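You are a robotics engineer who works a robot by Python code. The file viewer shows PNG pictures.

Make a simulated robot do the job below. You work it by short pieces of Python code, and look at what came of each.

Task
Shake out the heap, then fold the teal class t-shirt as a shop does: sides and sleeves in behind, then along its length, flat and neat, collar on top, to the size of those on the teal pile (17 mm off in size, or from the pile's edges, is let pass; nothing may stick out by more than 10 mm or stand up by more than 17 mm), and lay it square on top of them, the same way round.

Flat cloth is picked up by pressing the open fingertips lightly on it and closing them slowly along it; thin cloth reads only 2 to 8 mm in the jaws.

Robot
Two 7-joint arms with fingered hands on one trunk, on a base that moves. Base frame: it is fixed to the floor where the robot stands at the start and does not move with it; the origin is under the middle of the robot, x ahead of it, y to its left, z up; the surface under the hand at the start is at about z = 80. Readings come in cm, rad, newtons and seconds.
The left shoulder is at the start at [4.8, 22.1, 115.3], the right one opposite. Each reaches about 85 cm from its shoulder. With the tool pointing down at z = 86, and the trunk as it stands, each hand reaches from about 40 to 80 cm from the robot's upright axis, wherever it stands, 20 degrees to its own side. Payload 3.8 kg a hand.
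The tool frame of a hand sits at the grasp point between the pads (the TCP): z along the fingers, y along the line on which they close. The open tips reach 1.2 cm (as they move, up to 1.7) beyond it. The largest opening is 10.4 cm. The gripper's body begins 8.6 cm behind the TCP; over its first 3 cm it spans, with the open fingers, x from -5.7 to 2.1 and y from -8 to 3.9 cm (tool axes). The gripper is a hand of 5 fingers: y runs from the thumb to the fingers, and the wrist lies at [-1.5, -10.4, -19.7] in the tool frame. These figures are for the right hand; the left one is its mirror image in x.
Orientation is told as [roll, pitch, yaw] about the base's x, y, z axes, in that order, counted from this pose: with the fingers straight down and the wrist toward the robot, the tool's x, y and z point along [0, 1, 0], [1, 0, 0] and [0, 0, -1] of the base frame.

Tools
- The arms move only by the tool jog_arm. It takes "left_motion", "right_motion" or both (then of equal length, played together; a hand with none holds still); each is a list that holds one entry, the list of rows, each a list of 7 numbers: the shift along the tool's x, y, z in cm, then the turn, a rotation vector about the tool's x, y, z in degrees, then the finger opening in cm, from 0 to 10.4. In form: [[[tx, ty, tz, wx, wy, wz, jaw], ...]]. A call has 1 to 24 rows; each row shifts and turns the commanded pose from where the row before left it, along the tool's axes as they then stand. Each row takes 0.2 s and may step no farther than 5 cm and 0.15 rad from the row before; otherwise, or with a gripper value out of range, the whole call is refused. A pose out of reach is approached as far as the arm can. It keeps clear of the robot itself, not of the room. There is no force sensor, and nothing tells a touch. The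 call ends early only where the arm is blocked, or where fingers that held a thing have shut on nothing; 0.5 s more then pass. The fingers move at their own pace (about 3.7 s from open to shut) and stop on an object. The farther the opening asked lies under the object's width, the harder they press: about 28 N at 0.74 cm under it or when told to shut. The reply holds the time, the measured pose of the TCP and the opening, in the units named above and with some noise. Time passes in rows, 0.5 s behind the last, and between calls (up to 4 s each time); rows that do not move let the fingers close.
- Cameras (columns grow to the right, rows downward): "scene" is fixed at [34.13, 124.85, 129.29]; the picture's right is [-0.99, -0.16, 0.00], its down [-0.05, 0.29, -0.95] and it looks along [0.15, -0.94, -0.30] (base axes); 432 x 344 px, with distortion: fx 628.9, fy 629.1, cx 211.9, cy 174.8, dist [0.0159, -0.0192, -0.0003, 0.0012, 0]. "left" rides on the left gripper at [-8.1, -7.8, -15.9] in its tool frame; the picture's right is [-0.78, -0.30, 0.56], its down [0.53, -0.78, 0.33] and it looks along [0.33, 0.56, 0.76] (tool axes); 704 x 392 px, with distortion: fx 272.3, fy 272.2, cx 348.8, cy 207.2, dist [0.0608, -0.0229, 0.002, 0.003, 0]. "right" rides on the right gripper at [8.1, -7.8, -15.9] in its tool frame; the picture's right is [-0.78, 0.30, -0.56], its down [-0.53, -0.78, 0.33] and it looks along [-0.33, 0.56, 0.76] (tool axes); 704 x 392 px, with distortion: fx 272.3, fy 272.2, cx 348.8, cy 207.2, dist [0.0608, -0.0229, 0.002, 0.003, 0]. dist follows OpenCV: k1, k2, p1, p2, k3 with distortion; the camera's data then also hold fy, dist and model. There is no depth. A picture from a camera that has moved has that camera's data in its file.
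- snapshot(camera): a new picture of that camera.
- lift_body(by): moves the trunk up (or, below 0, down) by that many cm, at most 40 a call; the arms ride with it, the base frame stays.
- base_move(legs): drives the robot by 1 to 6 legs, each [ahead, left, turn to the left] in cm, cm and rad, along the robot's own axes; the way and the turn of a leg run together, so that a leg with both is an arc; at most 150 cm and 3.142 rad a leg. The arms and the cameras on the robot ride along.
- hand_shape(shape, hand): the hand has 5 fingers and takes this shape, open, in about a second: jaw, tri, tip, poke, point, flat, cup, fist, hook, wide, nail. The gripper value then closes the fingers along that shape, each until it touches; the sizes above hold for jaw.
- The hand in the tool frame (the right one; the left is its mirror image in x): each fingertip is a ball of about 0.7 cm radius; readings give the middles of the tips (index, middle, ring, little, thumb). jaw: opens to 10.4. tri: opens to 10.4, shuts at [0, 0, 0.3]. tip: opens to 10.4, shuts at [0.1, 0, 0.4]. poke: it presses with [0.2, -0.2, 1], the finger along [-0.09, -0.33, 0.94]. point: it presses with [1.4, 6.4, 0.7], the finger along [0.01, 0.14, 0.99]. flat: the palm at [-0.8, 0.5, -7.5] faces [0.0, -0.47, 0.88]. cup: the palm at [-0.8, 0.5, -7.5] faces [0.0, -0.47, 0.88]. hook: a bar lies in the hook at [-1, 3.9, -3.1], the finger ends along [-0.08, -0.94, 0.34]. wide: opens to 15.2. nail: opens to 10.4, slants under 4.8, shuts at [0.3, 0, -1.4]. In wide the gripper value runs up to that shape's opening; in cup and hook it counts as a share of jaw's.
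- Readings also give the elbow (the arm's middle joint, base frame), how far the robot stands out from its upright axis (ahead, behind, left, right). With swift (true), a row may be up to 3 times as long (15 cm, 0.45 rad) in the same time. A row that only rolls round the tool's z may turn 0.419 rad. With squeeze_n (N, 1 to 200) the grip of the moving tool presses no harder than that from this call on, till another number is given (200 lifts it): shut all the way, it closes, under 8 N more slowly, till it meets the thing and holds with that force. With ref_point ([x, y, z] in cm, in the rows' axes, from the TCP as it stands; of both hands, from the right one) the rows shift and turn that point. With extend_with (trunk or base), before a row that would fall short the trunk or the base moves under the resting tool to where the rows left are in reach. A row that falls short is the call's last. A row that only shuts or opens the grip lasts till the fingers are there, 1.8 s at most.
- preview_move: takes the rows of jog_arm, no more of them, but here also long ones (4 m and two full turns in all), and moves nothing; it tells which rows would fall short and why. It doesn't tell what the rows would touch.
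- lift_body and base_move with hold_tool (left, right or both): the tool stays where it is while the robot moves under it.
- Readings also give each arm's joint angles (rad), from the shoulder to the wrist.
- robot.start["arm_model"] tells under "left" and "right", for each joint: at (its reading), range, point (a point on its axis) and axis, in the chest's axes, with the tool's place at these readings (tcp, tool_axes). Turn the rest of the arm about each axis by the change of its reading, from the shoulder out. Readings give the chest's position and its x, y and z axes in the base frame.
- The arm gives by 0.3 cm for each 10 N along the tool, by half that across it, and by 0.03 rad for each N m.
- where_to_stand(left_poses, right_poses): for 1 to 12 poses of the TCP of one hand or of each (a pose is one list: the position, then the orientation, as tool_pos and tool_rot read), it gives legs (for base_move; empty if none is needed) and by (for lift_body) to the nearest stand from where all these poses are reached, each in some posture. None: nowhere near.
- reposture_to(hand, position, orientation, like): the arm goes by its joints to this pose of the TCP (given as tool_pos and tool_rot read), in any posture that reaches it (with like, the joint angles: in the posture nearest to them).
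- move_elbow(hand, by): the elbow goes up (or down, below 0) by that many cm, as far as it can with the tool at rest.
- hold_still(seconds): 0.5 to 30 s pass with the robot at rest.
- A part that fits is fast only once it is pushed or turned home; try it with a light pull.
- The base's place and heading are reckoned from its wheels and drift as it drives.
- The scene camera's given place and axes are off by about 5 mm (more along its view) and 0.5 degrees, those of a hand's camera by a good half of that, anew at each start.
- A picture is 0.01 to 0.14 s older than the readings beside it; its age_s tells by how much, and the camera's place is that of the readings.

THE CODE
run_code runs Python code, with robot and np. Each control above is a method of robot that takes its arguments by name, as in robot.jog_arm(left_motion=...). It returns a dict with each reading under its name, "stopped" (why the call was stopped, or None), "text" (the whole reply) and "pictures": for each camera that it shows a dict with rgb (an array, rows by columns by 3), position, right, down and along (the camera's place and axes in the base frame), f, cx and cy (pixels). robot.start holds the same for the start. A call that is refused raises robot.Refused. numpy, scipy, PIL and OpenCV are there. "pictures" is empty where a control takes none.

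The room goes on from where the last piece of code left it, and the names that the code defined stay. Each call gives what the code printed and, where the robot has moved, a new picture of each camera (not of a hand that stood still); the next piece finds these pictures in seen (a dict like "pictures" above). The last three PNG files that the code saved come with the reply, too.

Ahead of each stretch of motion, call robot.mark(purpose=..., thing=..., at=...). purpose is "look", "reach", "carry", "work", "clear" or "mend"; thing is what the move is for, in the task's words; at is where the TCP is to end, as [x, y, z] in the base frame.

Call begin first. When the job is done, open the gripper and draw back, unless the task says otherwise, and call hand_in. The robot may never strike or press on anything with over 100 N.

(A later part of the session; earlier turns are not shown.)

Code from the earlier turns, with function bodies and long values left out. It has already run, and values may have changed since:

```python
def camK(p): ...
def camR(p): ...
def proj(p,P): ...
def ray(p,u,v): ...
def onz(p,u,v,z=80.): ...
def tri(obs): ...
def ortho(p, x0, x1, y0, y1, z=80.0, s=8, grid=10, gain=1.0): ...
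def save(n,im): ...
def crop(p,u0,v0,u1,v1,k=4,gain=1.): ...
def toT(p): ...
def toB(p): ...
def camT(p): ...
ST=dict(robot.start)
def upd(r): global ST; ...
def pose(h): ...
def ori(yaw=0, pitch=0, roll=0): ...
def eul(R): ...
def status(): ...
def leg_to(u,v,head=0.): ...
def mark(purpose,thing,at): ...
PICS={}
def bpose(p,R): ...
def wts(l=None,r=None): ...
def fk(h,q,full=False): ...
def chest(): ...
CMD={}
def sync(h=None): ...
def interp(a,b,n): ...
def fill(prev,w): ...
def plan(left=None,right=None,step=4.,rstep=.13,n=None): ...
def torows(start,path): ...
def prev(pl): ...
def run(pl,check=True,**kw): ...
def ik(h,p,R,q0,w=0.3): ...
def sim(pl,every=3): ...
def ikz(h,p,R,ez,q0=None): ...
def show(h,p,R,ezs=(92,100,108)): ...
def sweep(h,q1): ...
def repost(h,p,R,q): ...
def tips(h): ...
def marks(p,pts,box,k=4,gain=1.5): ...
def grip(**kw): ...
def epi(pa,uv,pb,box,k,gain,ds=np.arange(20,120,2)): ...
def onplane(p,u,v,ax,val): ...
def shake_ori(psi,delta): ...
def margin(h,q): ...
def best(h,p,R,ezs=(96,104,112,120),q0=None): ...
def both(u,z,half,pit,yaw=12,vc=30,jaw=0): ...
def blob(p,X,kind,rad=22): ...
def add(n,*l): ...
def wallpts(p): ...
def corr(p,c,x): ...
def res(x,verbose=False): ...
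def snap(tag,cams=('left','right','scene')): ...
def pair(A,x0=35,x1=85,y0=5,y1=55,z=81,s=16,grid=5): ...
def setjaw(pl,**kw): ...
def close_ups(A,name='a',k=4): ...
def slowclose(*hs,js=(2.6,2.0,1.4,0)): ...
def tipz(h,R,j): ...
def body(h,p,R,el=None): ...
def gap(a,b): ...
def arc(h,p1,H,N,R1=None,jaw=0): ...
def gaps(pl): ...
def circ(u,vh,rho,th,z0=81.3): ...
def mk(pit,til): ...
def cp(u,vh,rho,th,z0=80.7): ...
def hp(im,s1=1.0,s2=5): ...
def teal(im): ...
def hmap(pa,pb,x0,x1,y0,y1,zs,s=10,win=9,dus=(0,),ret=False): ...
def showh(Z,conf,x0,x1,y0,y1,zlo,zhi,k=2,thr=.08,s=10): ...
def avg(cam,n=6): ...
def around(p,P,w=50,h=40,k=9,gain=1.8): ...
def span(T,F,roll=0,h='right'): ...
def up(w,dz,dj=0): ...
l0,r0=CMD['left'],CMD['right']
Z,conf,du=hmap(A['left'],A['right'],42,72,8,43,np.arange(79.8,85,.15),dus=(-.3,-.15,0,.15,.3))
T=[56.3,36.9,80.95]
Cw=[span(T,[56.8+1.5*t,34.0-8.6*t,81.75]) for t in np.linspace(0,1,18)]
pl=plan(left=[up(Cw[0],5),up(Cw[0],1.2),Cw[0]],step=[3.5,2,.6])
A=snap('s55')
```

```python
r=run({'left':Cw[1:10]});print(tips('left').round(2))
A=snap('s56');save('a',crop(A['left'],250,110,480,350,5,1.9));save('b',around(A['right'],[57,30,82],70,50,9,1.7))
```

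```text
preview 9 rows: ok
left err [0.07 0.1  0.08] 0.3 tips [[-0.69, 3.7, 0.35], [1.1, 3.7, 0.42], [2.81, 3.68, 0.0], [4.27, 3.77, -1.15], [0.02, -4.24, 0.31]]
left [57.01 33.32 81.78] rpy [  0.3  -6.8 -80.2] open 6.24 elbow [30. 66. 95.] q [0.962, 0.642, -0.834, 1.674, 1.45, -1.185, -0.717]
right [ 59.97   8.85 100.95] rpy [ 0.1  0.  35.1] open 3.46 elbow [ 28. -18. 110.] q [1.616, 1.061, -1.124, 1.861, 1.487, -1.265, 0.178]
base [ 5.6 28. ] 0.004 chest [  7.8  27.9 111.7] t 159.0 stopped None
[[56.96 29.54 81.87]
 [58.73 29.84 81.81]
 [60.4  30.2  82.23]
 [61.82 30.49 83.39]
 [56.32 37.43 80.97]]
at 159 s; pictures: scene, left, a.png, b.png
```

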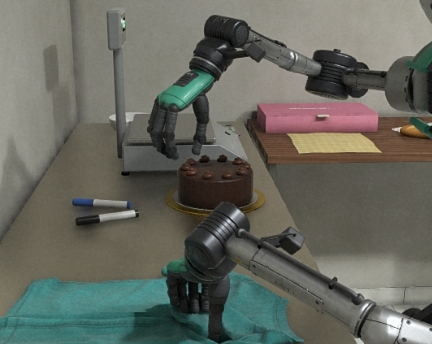

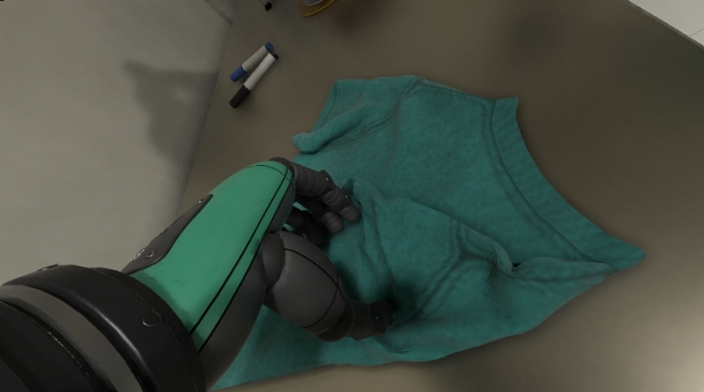

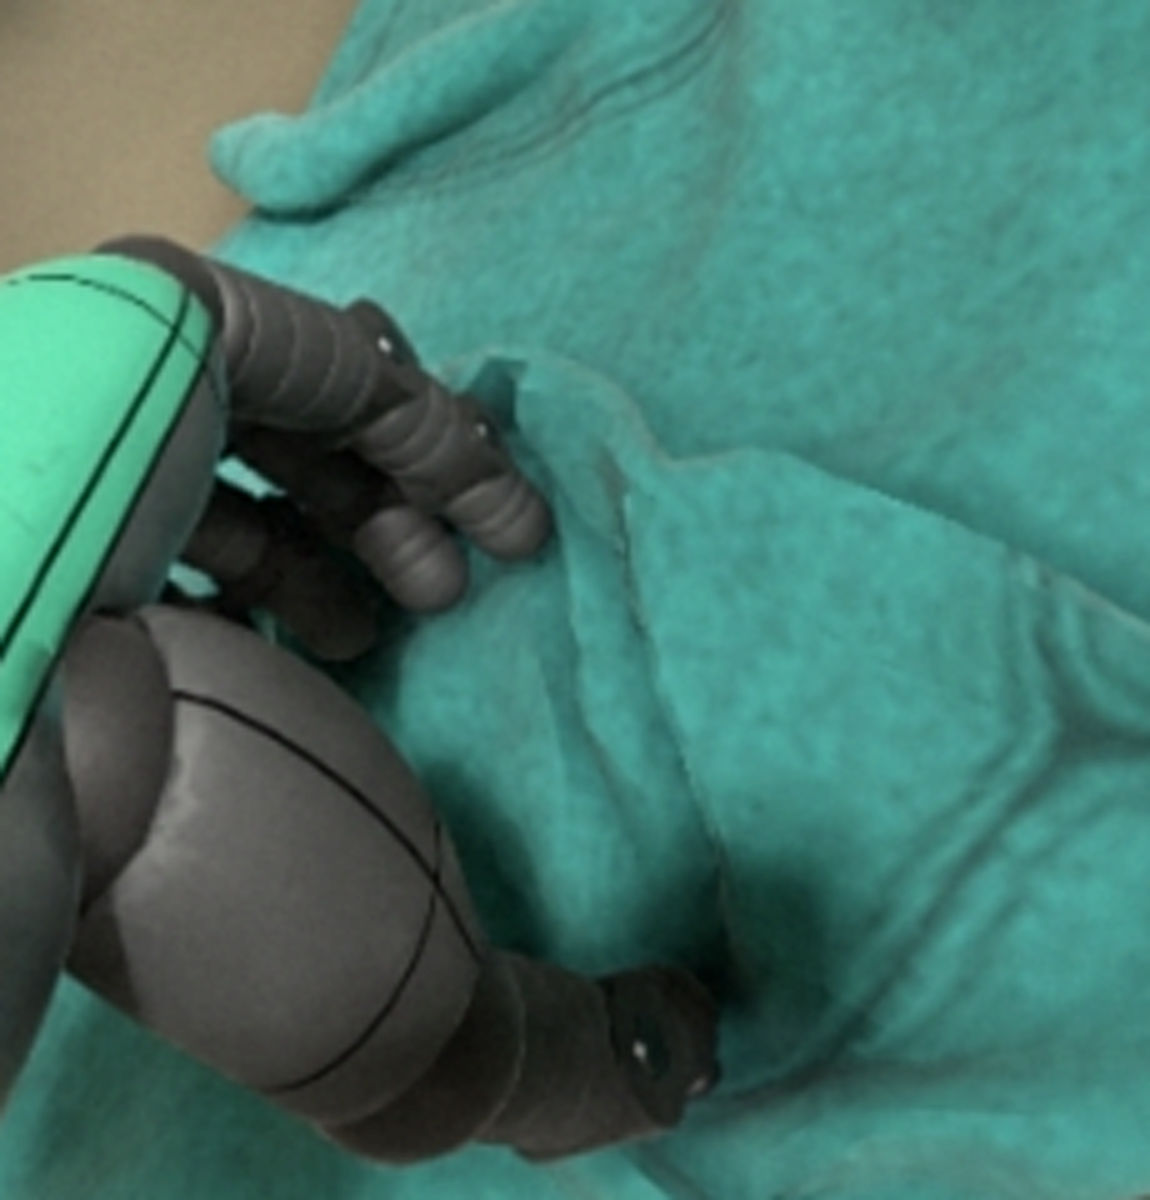

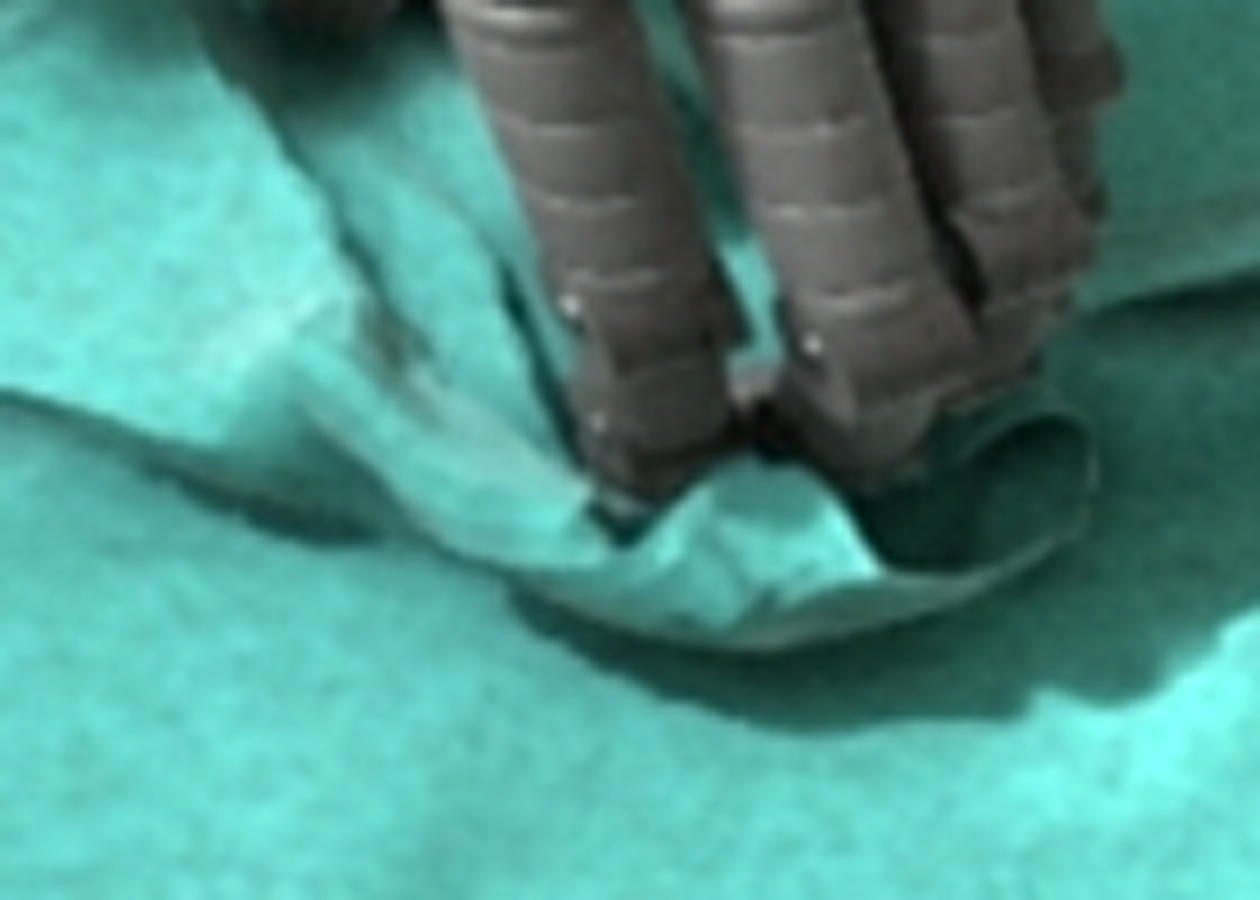

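```python
Cw2=[span(T,[56.8+1.5*t,34.0-8.6*t,z]) for t,z in zip(np.linspace(0,1,18)[10:],[81.7,81.6,81.5,81.4,81.3,81.25,81.2,81.2])]
r=run({'left':Cw2});print(tips('left').round(2))
A=snap('s57');save('a',crop(A['left'],250,110,480,350,5,1.9));save('b',around(A['right'],[57,28,82],70,50,9,1.7))
```

```text
preview 8 rows: ok
left err [0.04 0.01 0.03] 0.2 tips [[-0.55, 5.79, 0.3], [1.07, 5.69, 0.45], [2.79, 5.8, 0.04], [4.32, 5.45, -1.7], [-0.07, -6.49, -0.04]]
left [57.34 31.17 81.45] rpy [ -0.   -1.9 -80.2] open 9.58 elbow [32. 64. 95.] q [1.031, 0.559, -0.901, 1.627, 1.363, -1.236, -0.635]
right [ 59.98   8.85 100.94] rpy [ 0.1  0.  35.1] open 3.46 elbow [ 28. -18. 110.] q [1.616, 1.061, -1.124, 1.861, 1.487, -1.265, 0.178]
base [ 5.6 28. ] 0.003 chest [  7.8  27.9 111.7] t 162.1 stopped None
[[57.78 25.36 81.34]
 [59.36 25.73 81.19]
 [61.07 25.93 81.6 ]
 [62.51 26.59 83.33]
 [56.17 37.55 81.28]]
at 162 s; pictures: scene, left, a.png, b.png
```

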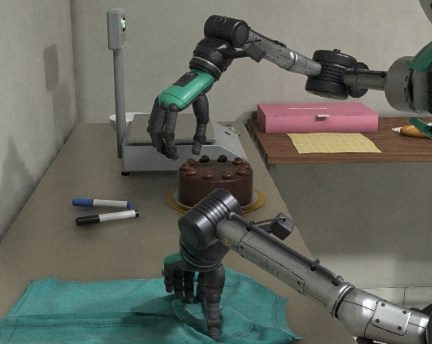

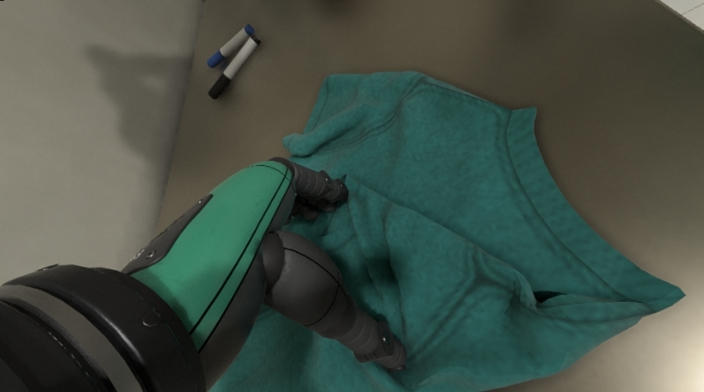

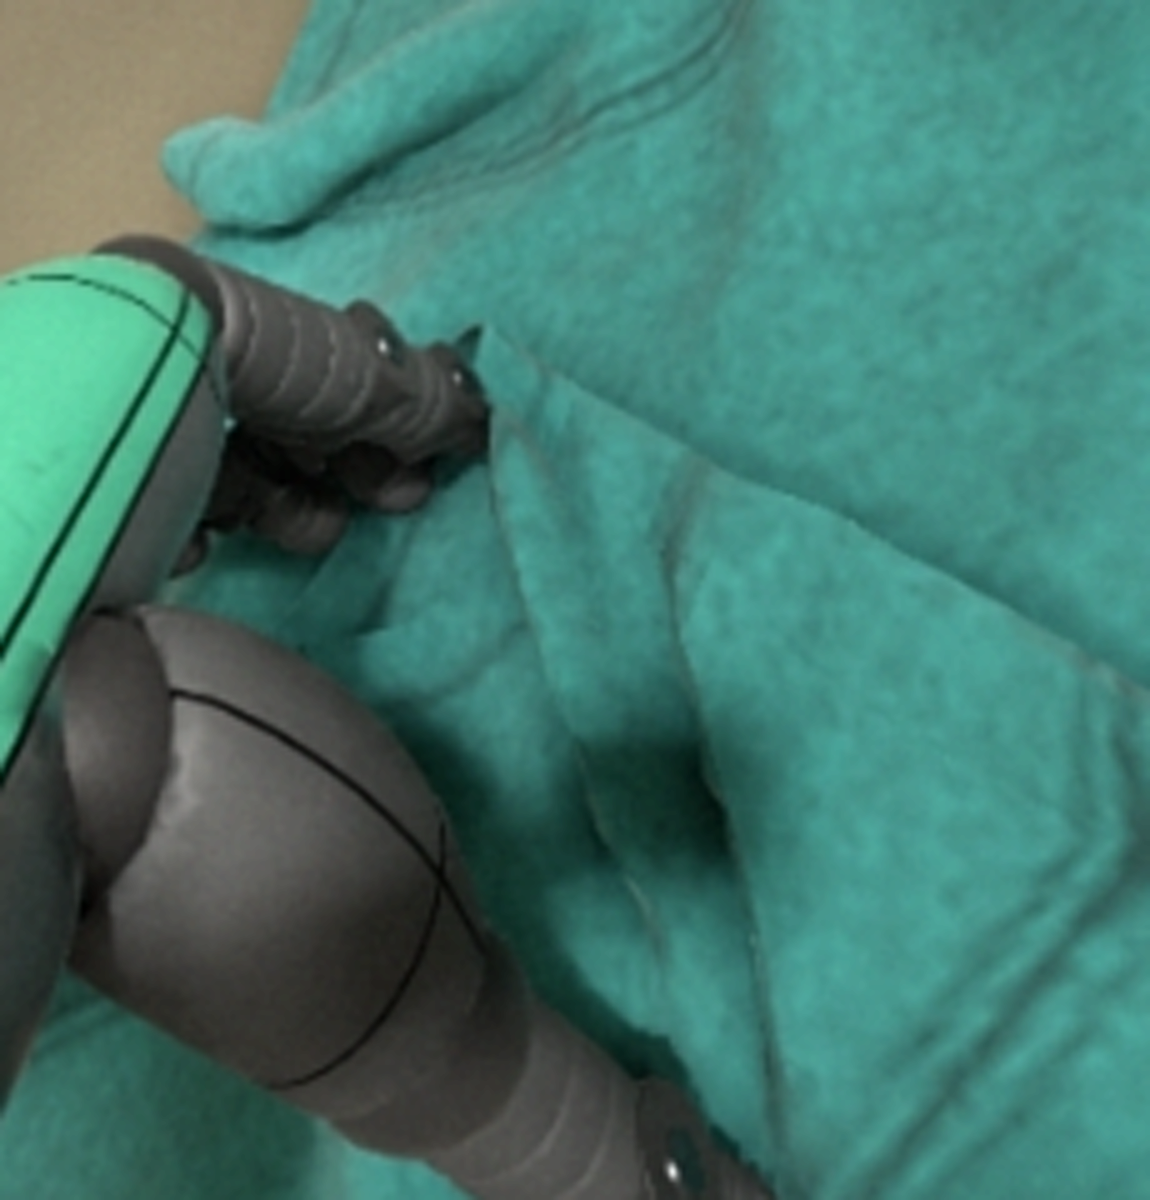

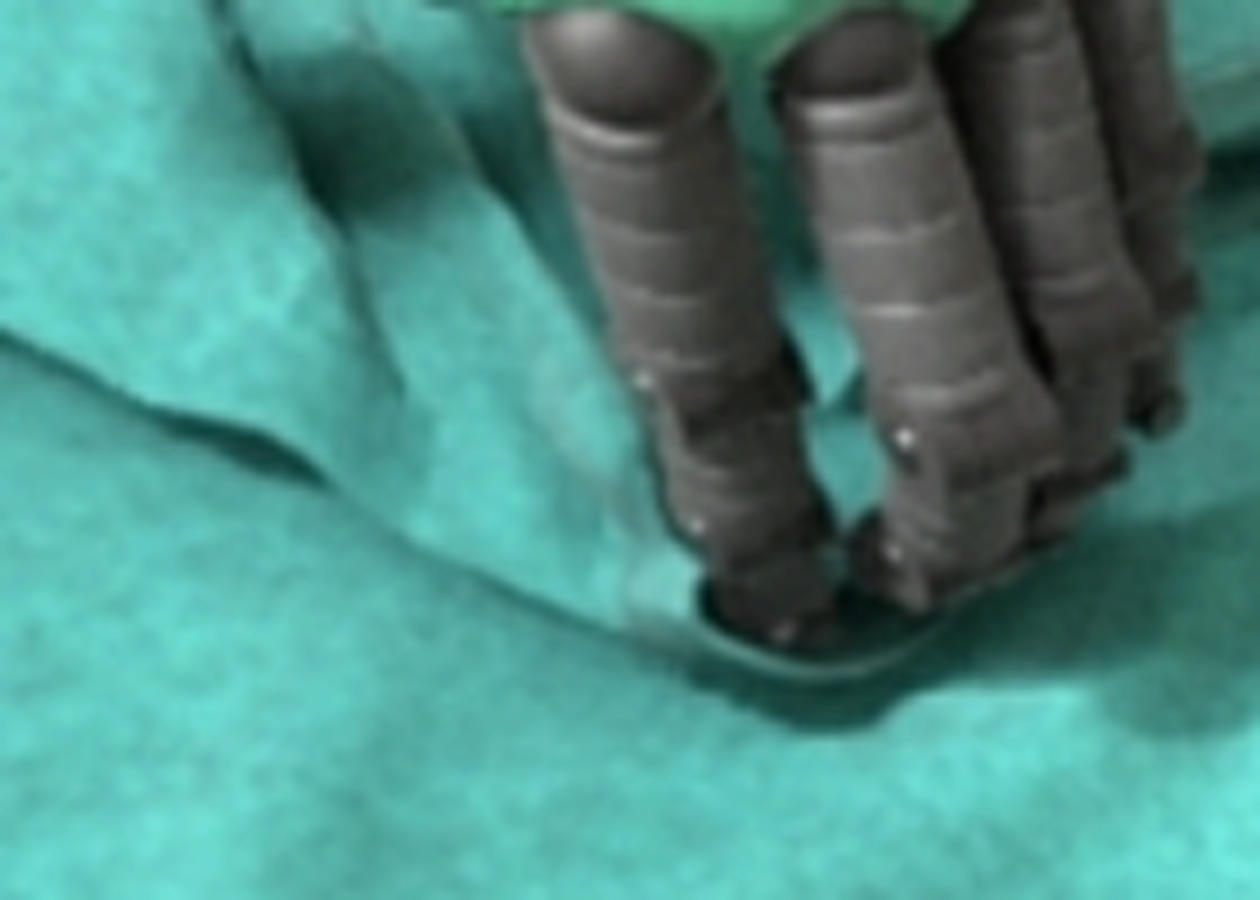

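```python
mark('reach','right sleeve of the teal t-shirt',[61,30,95])
l0=CMD['left']
pl=plan(left=[(l0[0]+[.1,-.2,1.2],l0[1],l0[2]),(l0[0]+[.4,-1.2,4],l0[1],9),([62,31,95],ori(-62,-4,0),4)],step=[.7,1.5,2.5])
gaps(pl);r=run(pl)
A={c:avg(c,4) for c in ('left','right','scene')};PICS['s58']=A
save('a',pair(A,38,92,2,52,z=81,s=18));save('b',crop(A['right'],0,50,380,310,5,1.6));save('c',crop(A['scene'],0,240,320,344,6,1.6))
```

```text
gaps [18.7, 18.4, 17.3, 16.2, 15.7, 15.2, 14.7, 14.5, 14.6]
preview 9 rows: ok
left err [0.01 0.   0.08] 0.2 tips [[-0.59, 2.67, 0.38], [1.09, 2.8, 0.42], [2.68, 2.85, -0.01], [4.23, 2.96, -1.23], [-0.1, -2.52, 0.16]]
left [62.01 31.   95.08] rpy [  0.1  -4.1 -62. ] open 4.15 elbow [ 36.  63. 100.] q [1.265, 0.518, -0.827, 1.632, 1.288, -1.339, -0.22]
right [ 59.98   8.86 100.93] rpy [ 0.1  0.  35.1] open 3.46 elbow [ 28. -18. 110.] q [1.614, 1.061, -1.124, 1.861, 1.487, -1.264, 0.178]
base [ 5.6 28. ] 0.003 chest [  7.8  27.9 111.8] t 164.8 stopped None
at 165 s; pictures: scene, left, a.png, b.png, c.png
```

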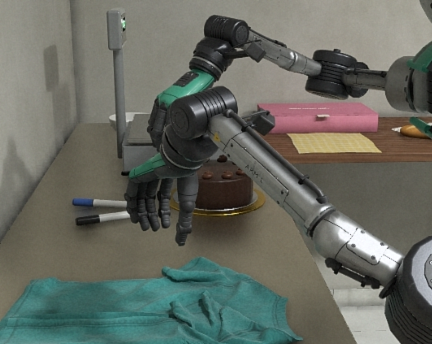

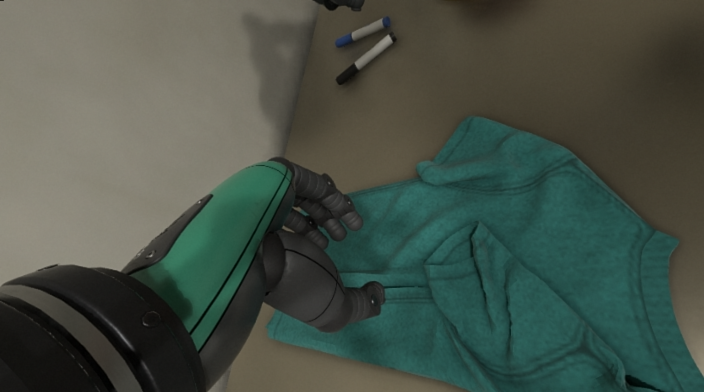

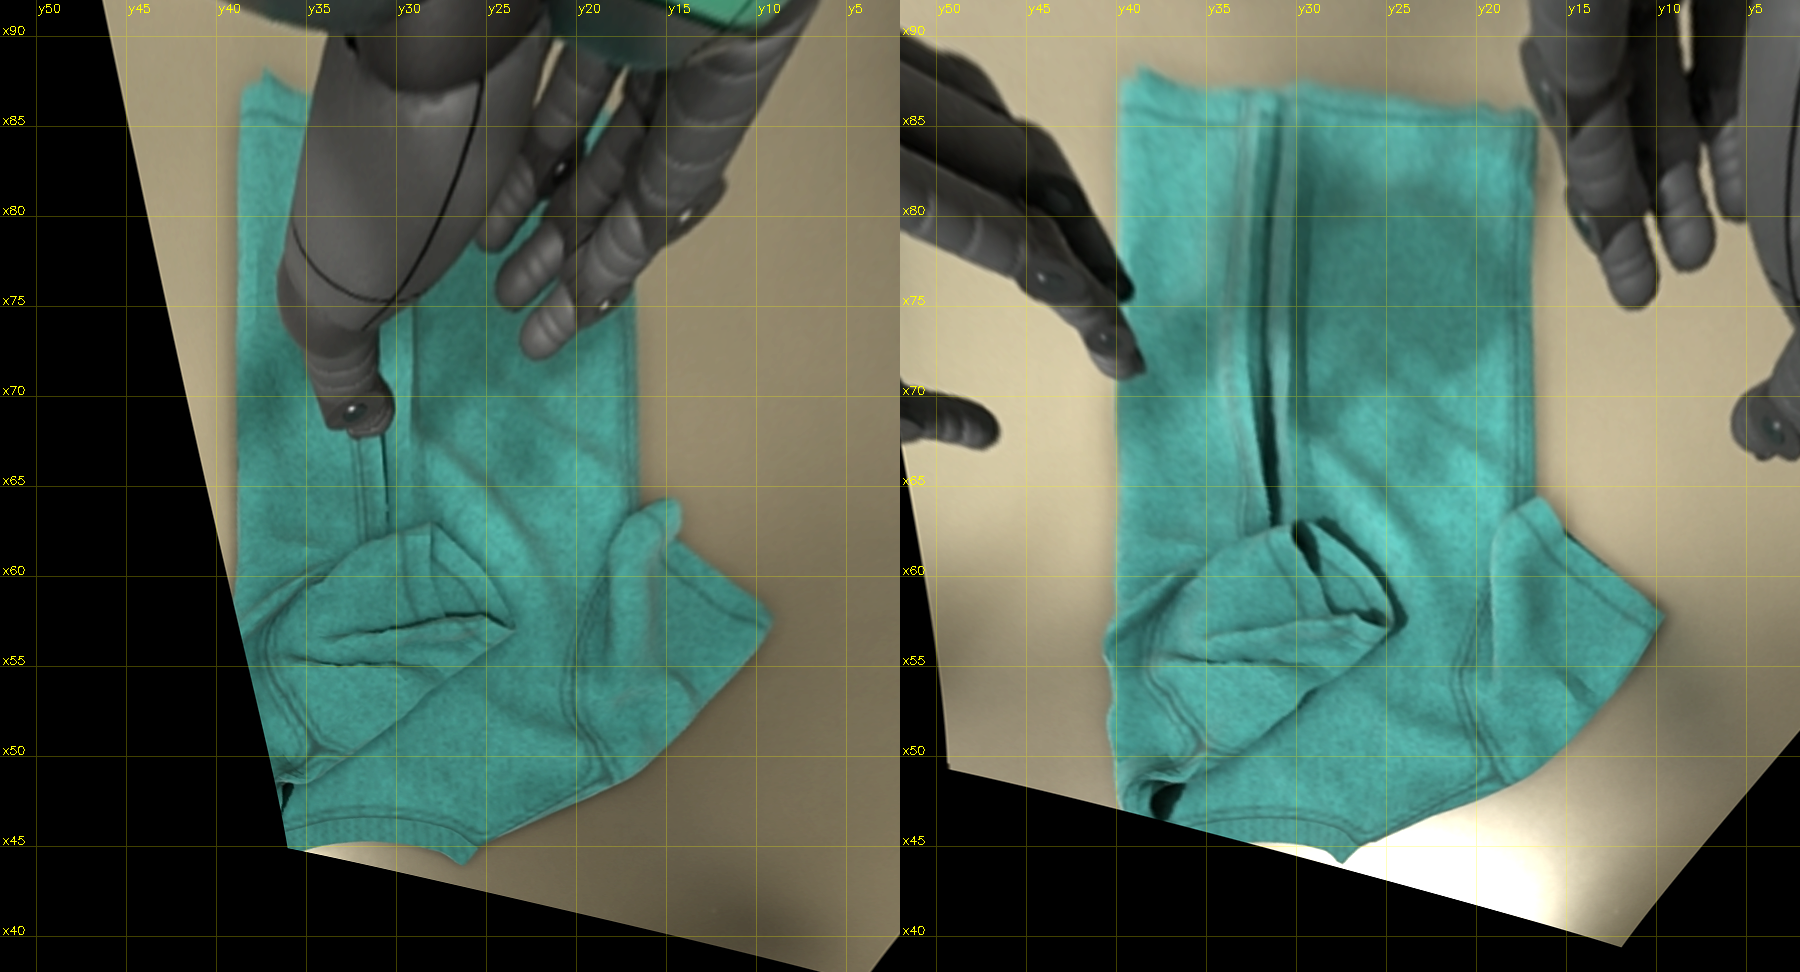

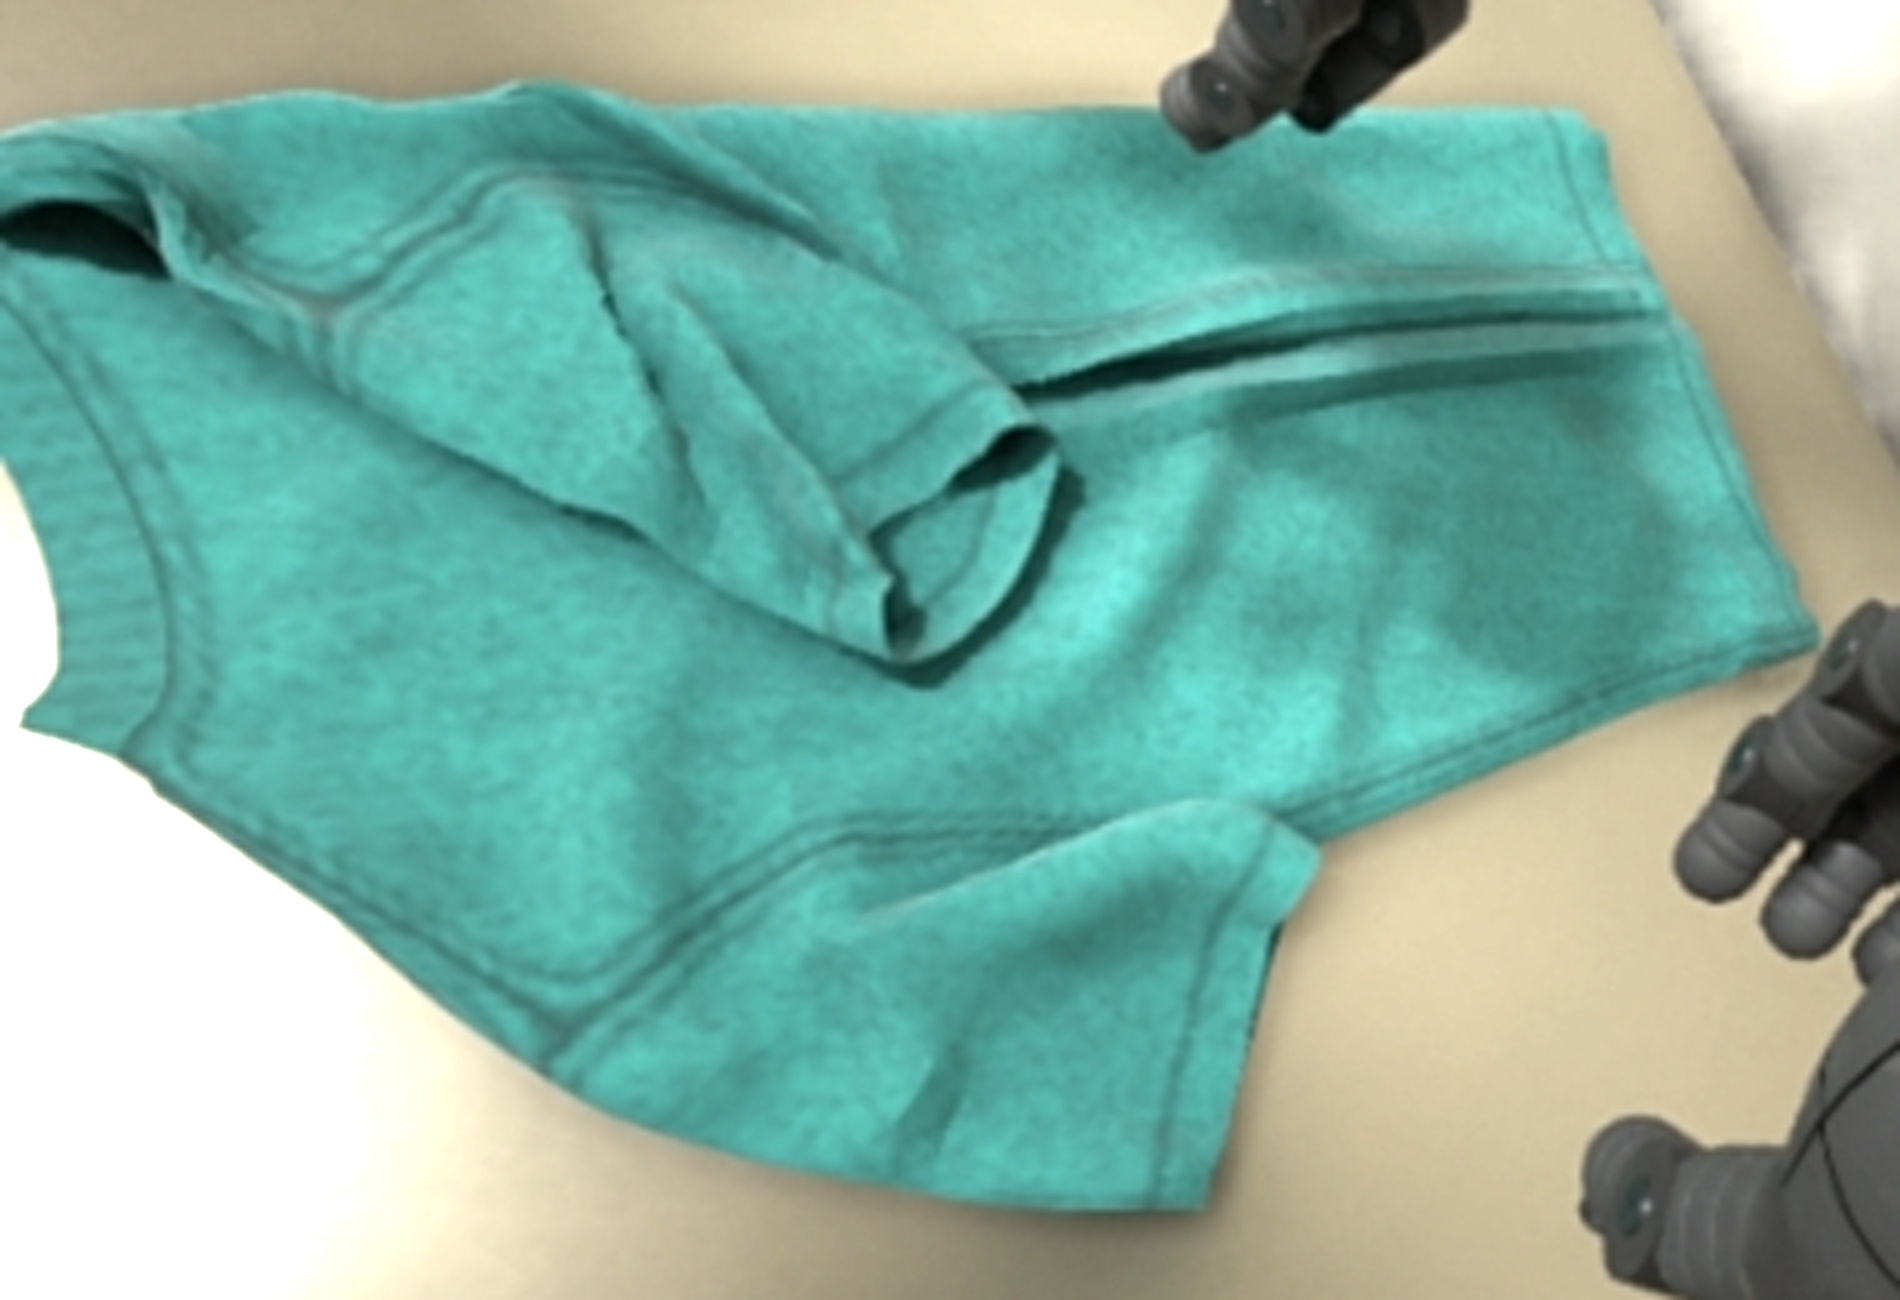

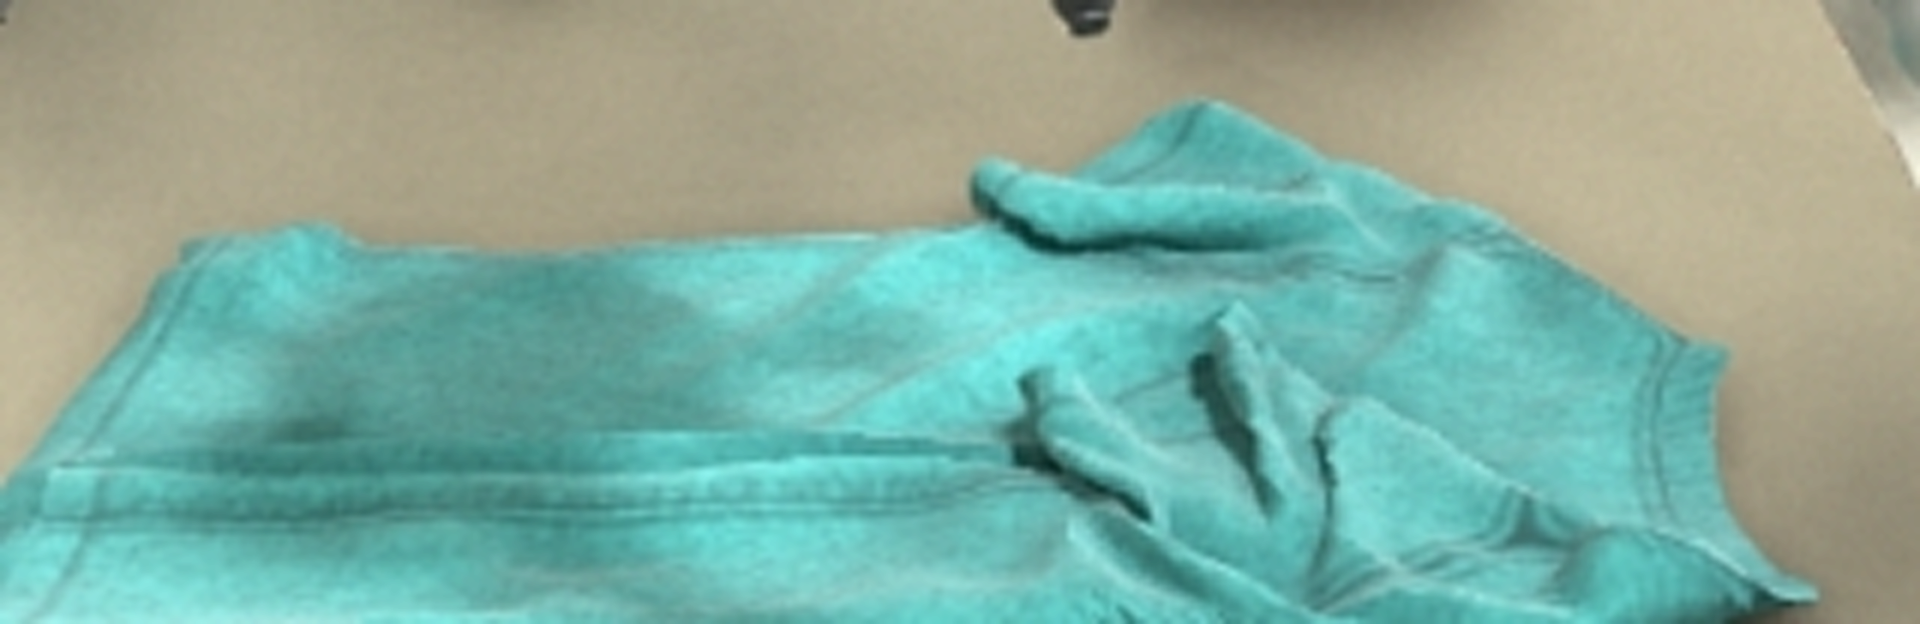

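```python
G=span([57.2,13.7,80.62],[60.2,10.9,80.75],roll=3);print(G[0].round(2),eul(G[1]).round(1),G[2])
def test(L,Rr):
    q={h:np.array(ST[h+'_joint angles']) for h in('left','right')};B={};out=[]
    for h,w in(('left',L),('right',Rr)):
        for t in (.33,.66,1):
            ww=interp(CMD[h],w,3)[int(round(t*3))-1]
            q[h],e,pts=ik(h,ww[0],ww[1],q[h],.05)
        B[h]=body(h,w[0],w[1],pts[3]);out.append((round(e,2),q[h].round(2).tolist(),pts[3].round(0).tolist()))
    return round(gap(B['left'],B['right']),1),out
for yaw,pit,rol in((30,-20,-5),(45,-20,-8),(55,-15,-12),(70,-15,-12),(80,-20,-12),(90,-25,-10)):
    Rr=(np.array([82,16,81.5]),ori(yaw,pit,rol),3)
    res=[test(L,Rr) for L in (G,(np.array([56.4,15,87]),ori(-55,-10,0),0),(np.array([56.4,22,90]),ori(-65,-20,0),0))]
    e=test((np.array([56.4,32,84]),ori(-75,-40,0),0),(np.array([82,27,83]),ori(yaw,pit+8,rol),3))
    print(yaw,pit,rol,[r_[0] for r_ in res],e[0],res[0][1][1],e[1][1][0])
print(res[0][1][0])
```

```text
[58.67 12.3  81.03] [  3.   -3.2 -43. ] 2.555715528382354
30 -20 -5 [2.6, 2.2, 3.0] 7.5 (np.float64(0.0), [1.35, 0.46, -1.27, 0.97, 1.14, -0.46, -0.02], [37.0, -5.0, 101.0]) 0.0
45 -20 -8 [1.0, 1.4, 5.4] 8.2 (np.float64(0.0), [1.31, 0.39, -1.06, 0.8, 1.57, -0.58, -0.78], [38.0, -3.0, 100.0]) 0.0
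55 -15 -12 [1.4, 2.2, 6.6] 8.9 (np.float64(0.0), [1.37, 0.3, -1.03, 0.62, 1.64, -0.74, -1.06], [39.0, -0.0, 102.0]) 0.42
70 -15 -12 [3.5, 5.4, 10.7] 11.7 (np.float64(1.48), [1.49, 0.13, -1.01, 0.19, 1.92, -0.98, -1.59], [40.0, 4.0, 105.0]) 2.26
80 -20 -12 [5.0, 7.3, 14.0] 14.3 (np.float64(3.59), [1.48, 0.17, -1.06, 0.19, 2.11, -1.09, -1.78], [40.0, 3.0, 104.0]) 3.54
90 -25 -10 [5.5, 8.2, 15.0] 17.2 (np.float64(6.7), [1.47, 0.19, -1.04, 0.19, 2.17, -1.24, -1.88], [40.0, 3.0, 104.0]) 5.98
(np.float64(0.0), [1.12, 0.07, -1.15, 1.47, 0.55, -1.18, 0.44], [36.0, 50.0, 95.0])
at 165 s; pictures: none, as the robot has not moved
```

```python
mark('reach','right sleeve cuff of the teal t-shirt',G[0])
pl=plan(left=[([60.5,21,91],ori(-52,-4,2),G[2]),up(G,4.5),up(G,1.2)],
        right=[([69,3,98],ori(46,-8,-5),3.4),([76,5,92],ori(52,-14,-8),3.4),([77,6,90],ori(54,-15,-10),3.4)],step=[3.5,3,1.7])
gaps(pl);r=run(pl)
A={c:avg(c,3) for c in ('left','right')};PICS['s59']=A
save('a',crop(A['left'],280,150,520,350,6,1.9));save('b',pair(A,48,90,4,30,z=80.7,s=28,grid=2));print(tips('left').round(2))
```

```text
gaps [13.7, 13.1, 13.0, 13.4, 12.7, 11.9, 11.3, 9.6, 9.7, 9.9]
preview 10 rows: ok
left err [0.04 0.02 0.02] 0.2 tips [[-0.66, 1.99, 0.45], [1.08, 1.99, 0.39], [2.74, 2.0, 0.01], [4.23, 2.39, -1.23], [-0.04, -2.0, 0.32]]
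right err [-0.   -0.15 -0.03] 0.4 tips [[0.58, 2.45, 0.42], [-1.03, 2.36, 0.44], [-2.72, 2.53, -0.01], [-4.3, 2.74, -1.25], [0.0, -2.52, 0.29]]
left [58.72 12.32 82.25] rpy [  3.1  -3.3 -43. ] open 2.59 elbow [37. 50. 96.] q [1.175, 0.089, -1.189, 1.484, 0.593, -1.18, 0.473]
right [77.    5.85 89.97] rpy [ -9.7 -15.2  54.1] open 3.46 elbow [ 34. -12. 104.] q [1.386, 0.726, -1.051, 1.089, 1.723, -0.881, -0.871]
base [ 5.6 28. ] 0.003 chest [  7.8  27.9 111.8] t 167.5 stopped None
[[59.76 10.48 81.88]
 [60.93 11.75 82.03]
 [62.04 12.96 82.5 ]
 [63.24 13.79 83.84]
 [57.26 13.65 81.81]]
at 167 s; pictures: scene, right, left, a.png, b.png
```

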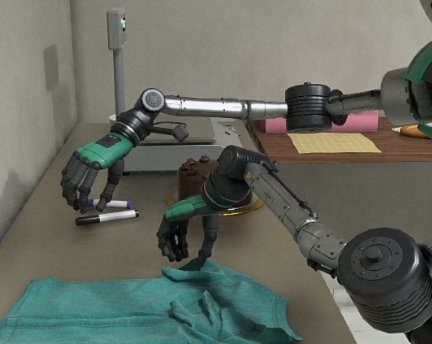

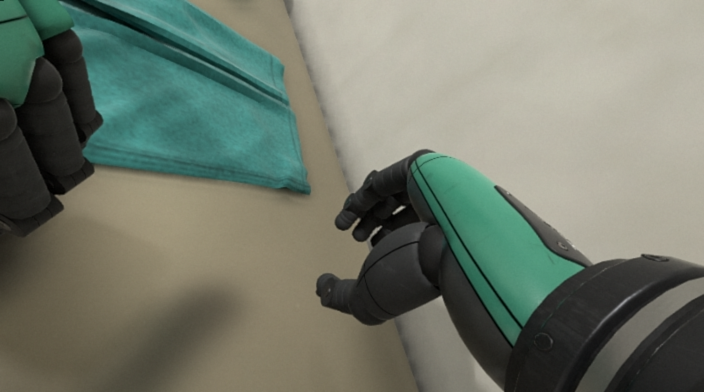

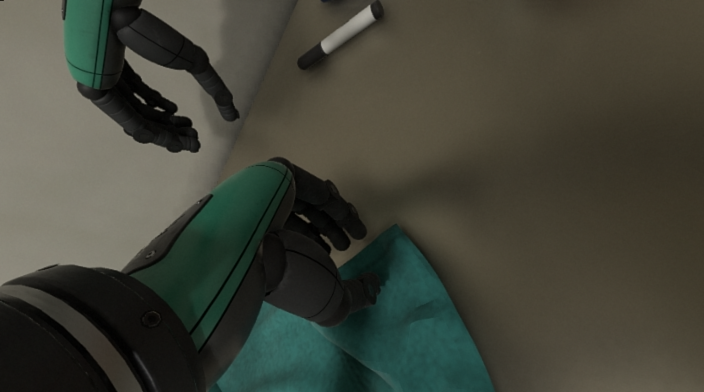

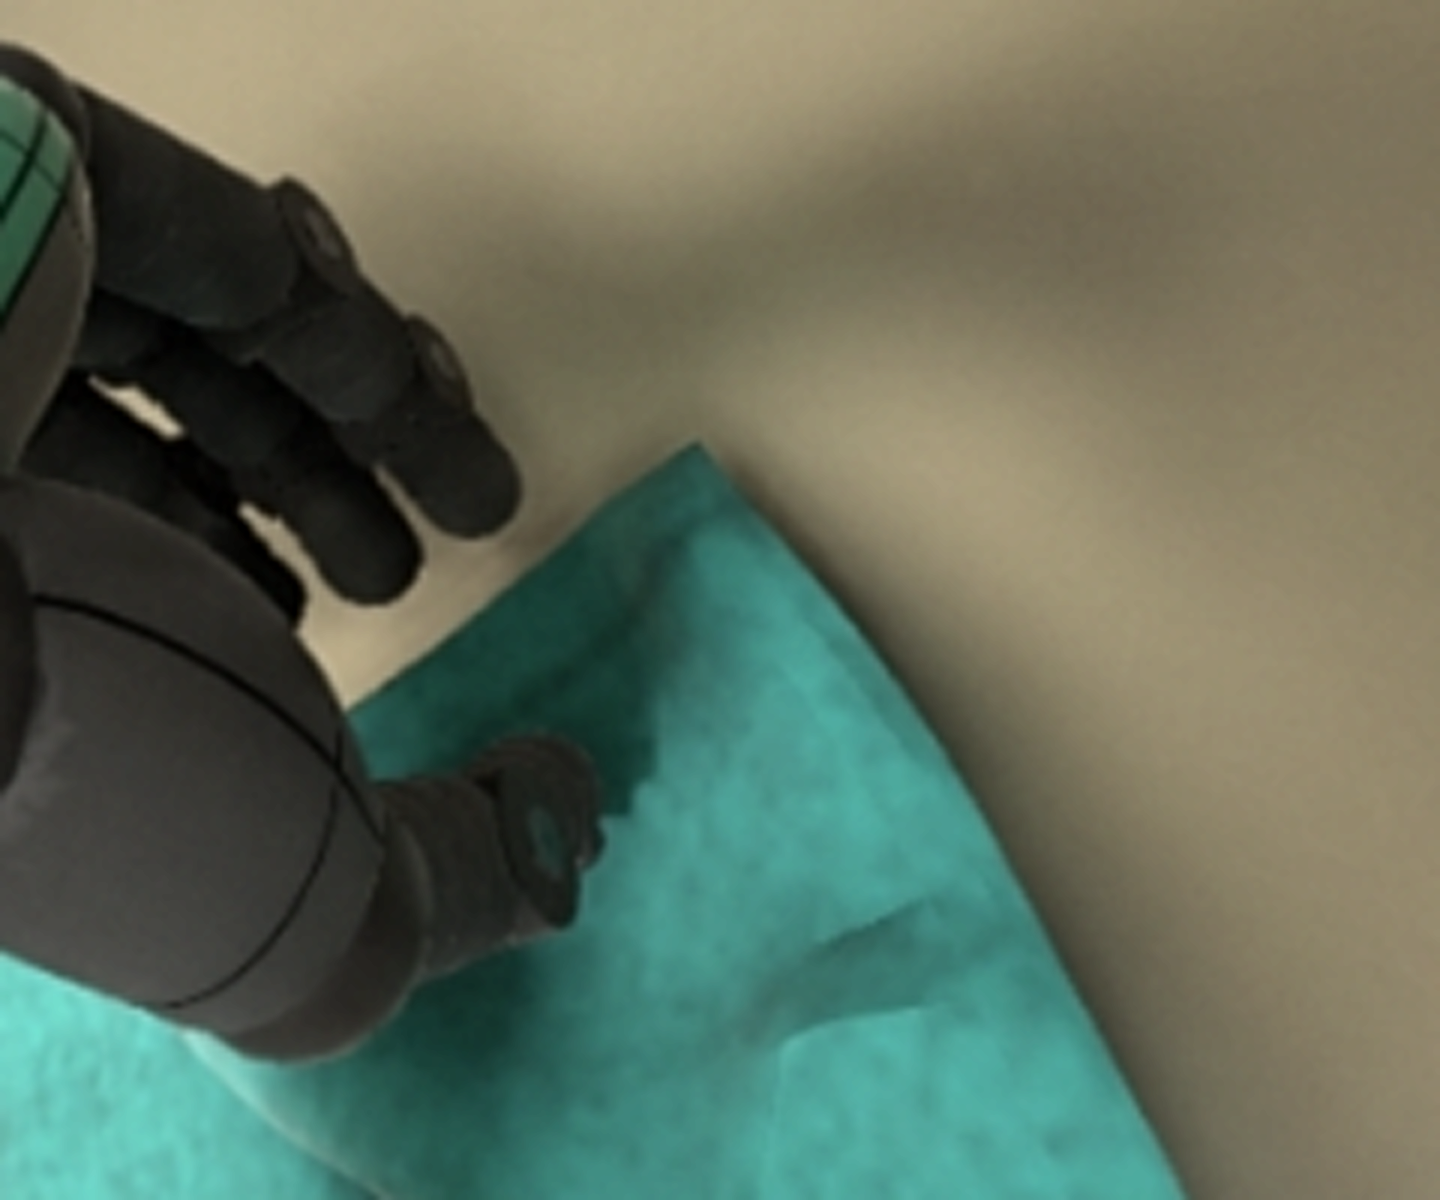

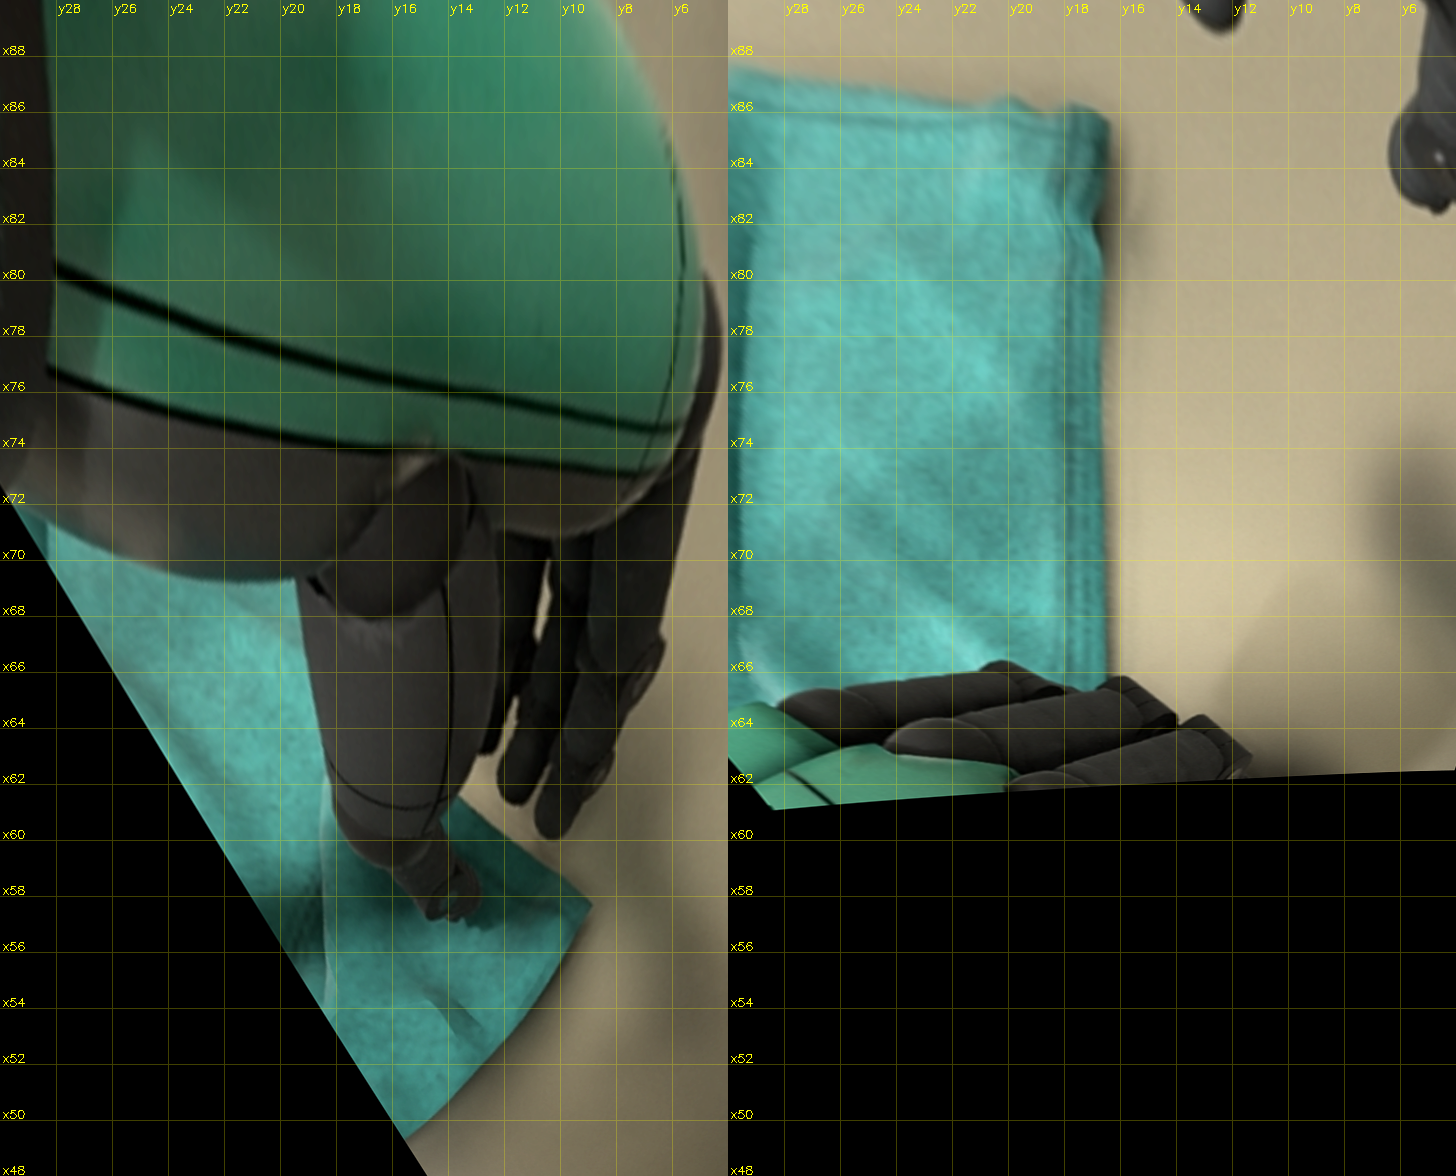

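```python
G2=(G[0]+[.1,-.1,0],G[1],G[2])
pl=plan(left=[G2],step=.6)
pl['left']+= [(G2[0],G2[1],j) for j in (G2[2],2.1,1.6,1.1,0,0,0,0)]
r=run(pl,check=False)
A=snap('s60',('left','scene'));save('a',crop(A['left'],280,170,480,350,6,2.2));save('b',around(A['scene'],[58,13,82],45,30,12,1.7))
```

```text
STOPPED stopped in row 11 (left hand): the held thing left the tool; the commanded pose is now the measured one
left err [0. 0. 0.] 0.0 tips [[-0.8, 0.62, 0.52], [1.2, 0.21, 0.4], [2.65, -0.06, 0.09], [4.24, 0.09, -1.25], [0.13, 0.91, -0.03]]
left [58.8  12.2  81.17] rpy [  3.1  -3.4 -43. ] open 0.0 elbow [37. 50. 96.] q [1.159, 0.086, -1.197, 1.466, 0.579, -1.155, 0.471]
right [76.97  5.85 89.98] rpy [ -9.7 -15.2  54. ] open 3.46 elbow [ 34. -12. 104.] q [1.386, 0.726, -1.051, 1.089, 1.723, -0.881, -0.871]
base [ 5.6 28. ] 0.003 chest [  7.8  27.9 111.8] t 170.6 stopped stopped in row 11 (left hand): the held thing left the tool; the commanded pose is now the measured one
at 171 s; pictures: scene, left, a.png, b.png
```

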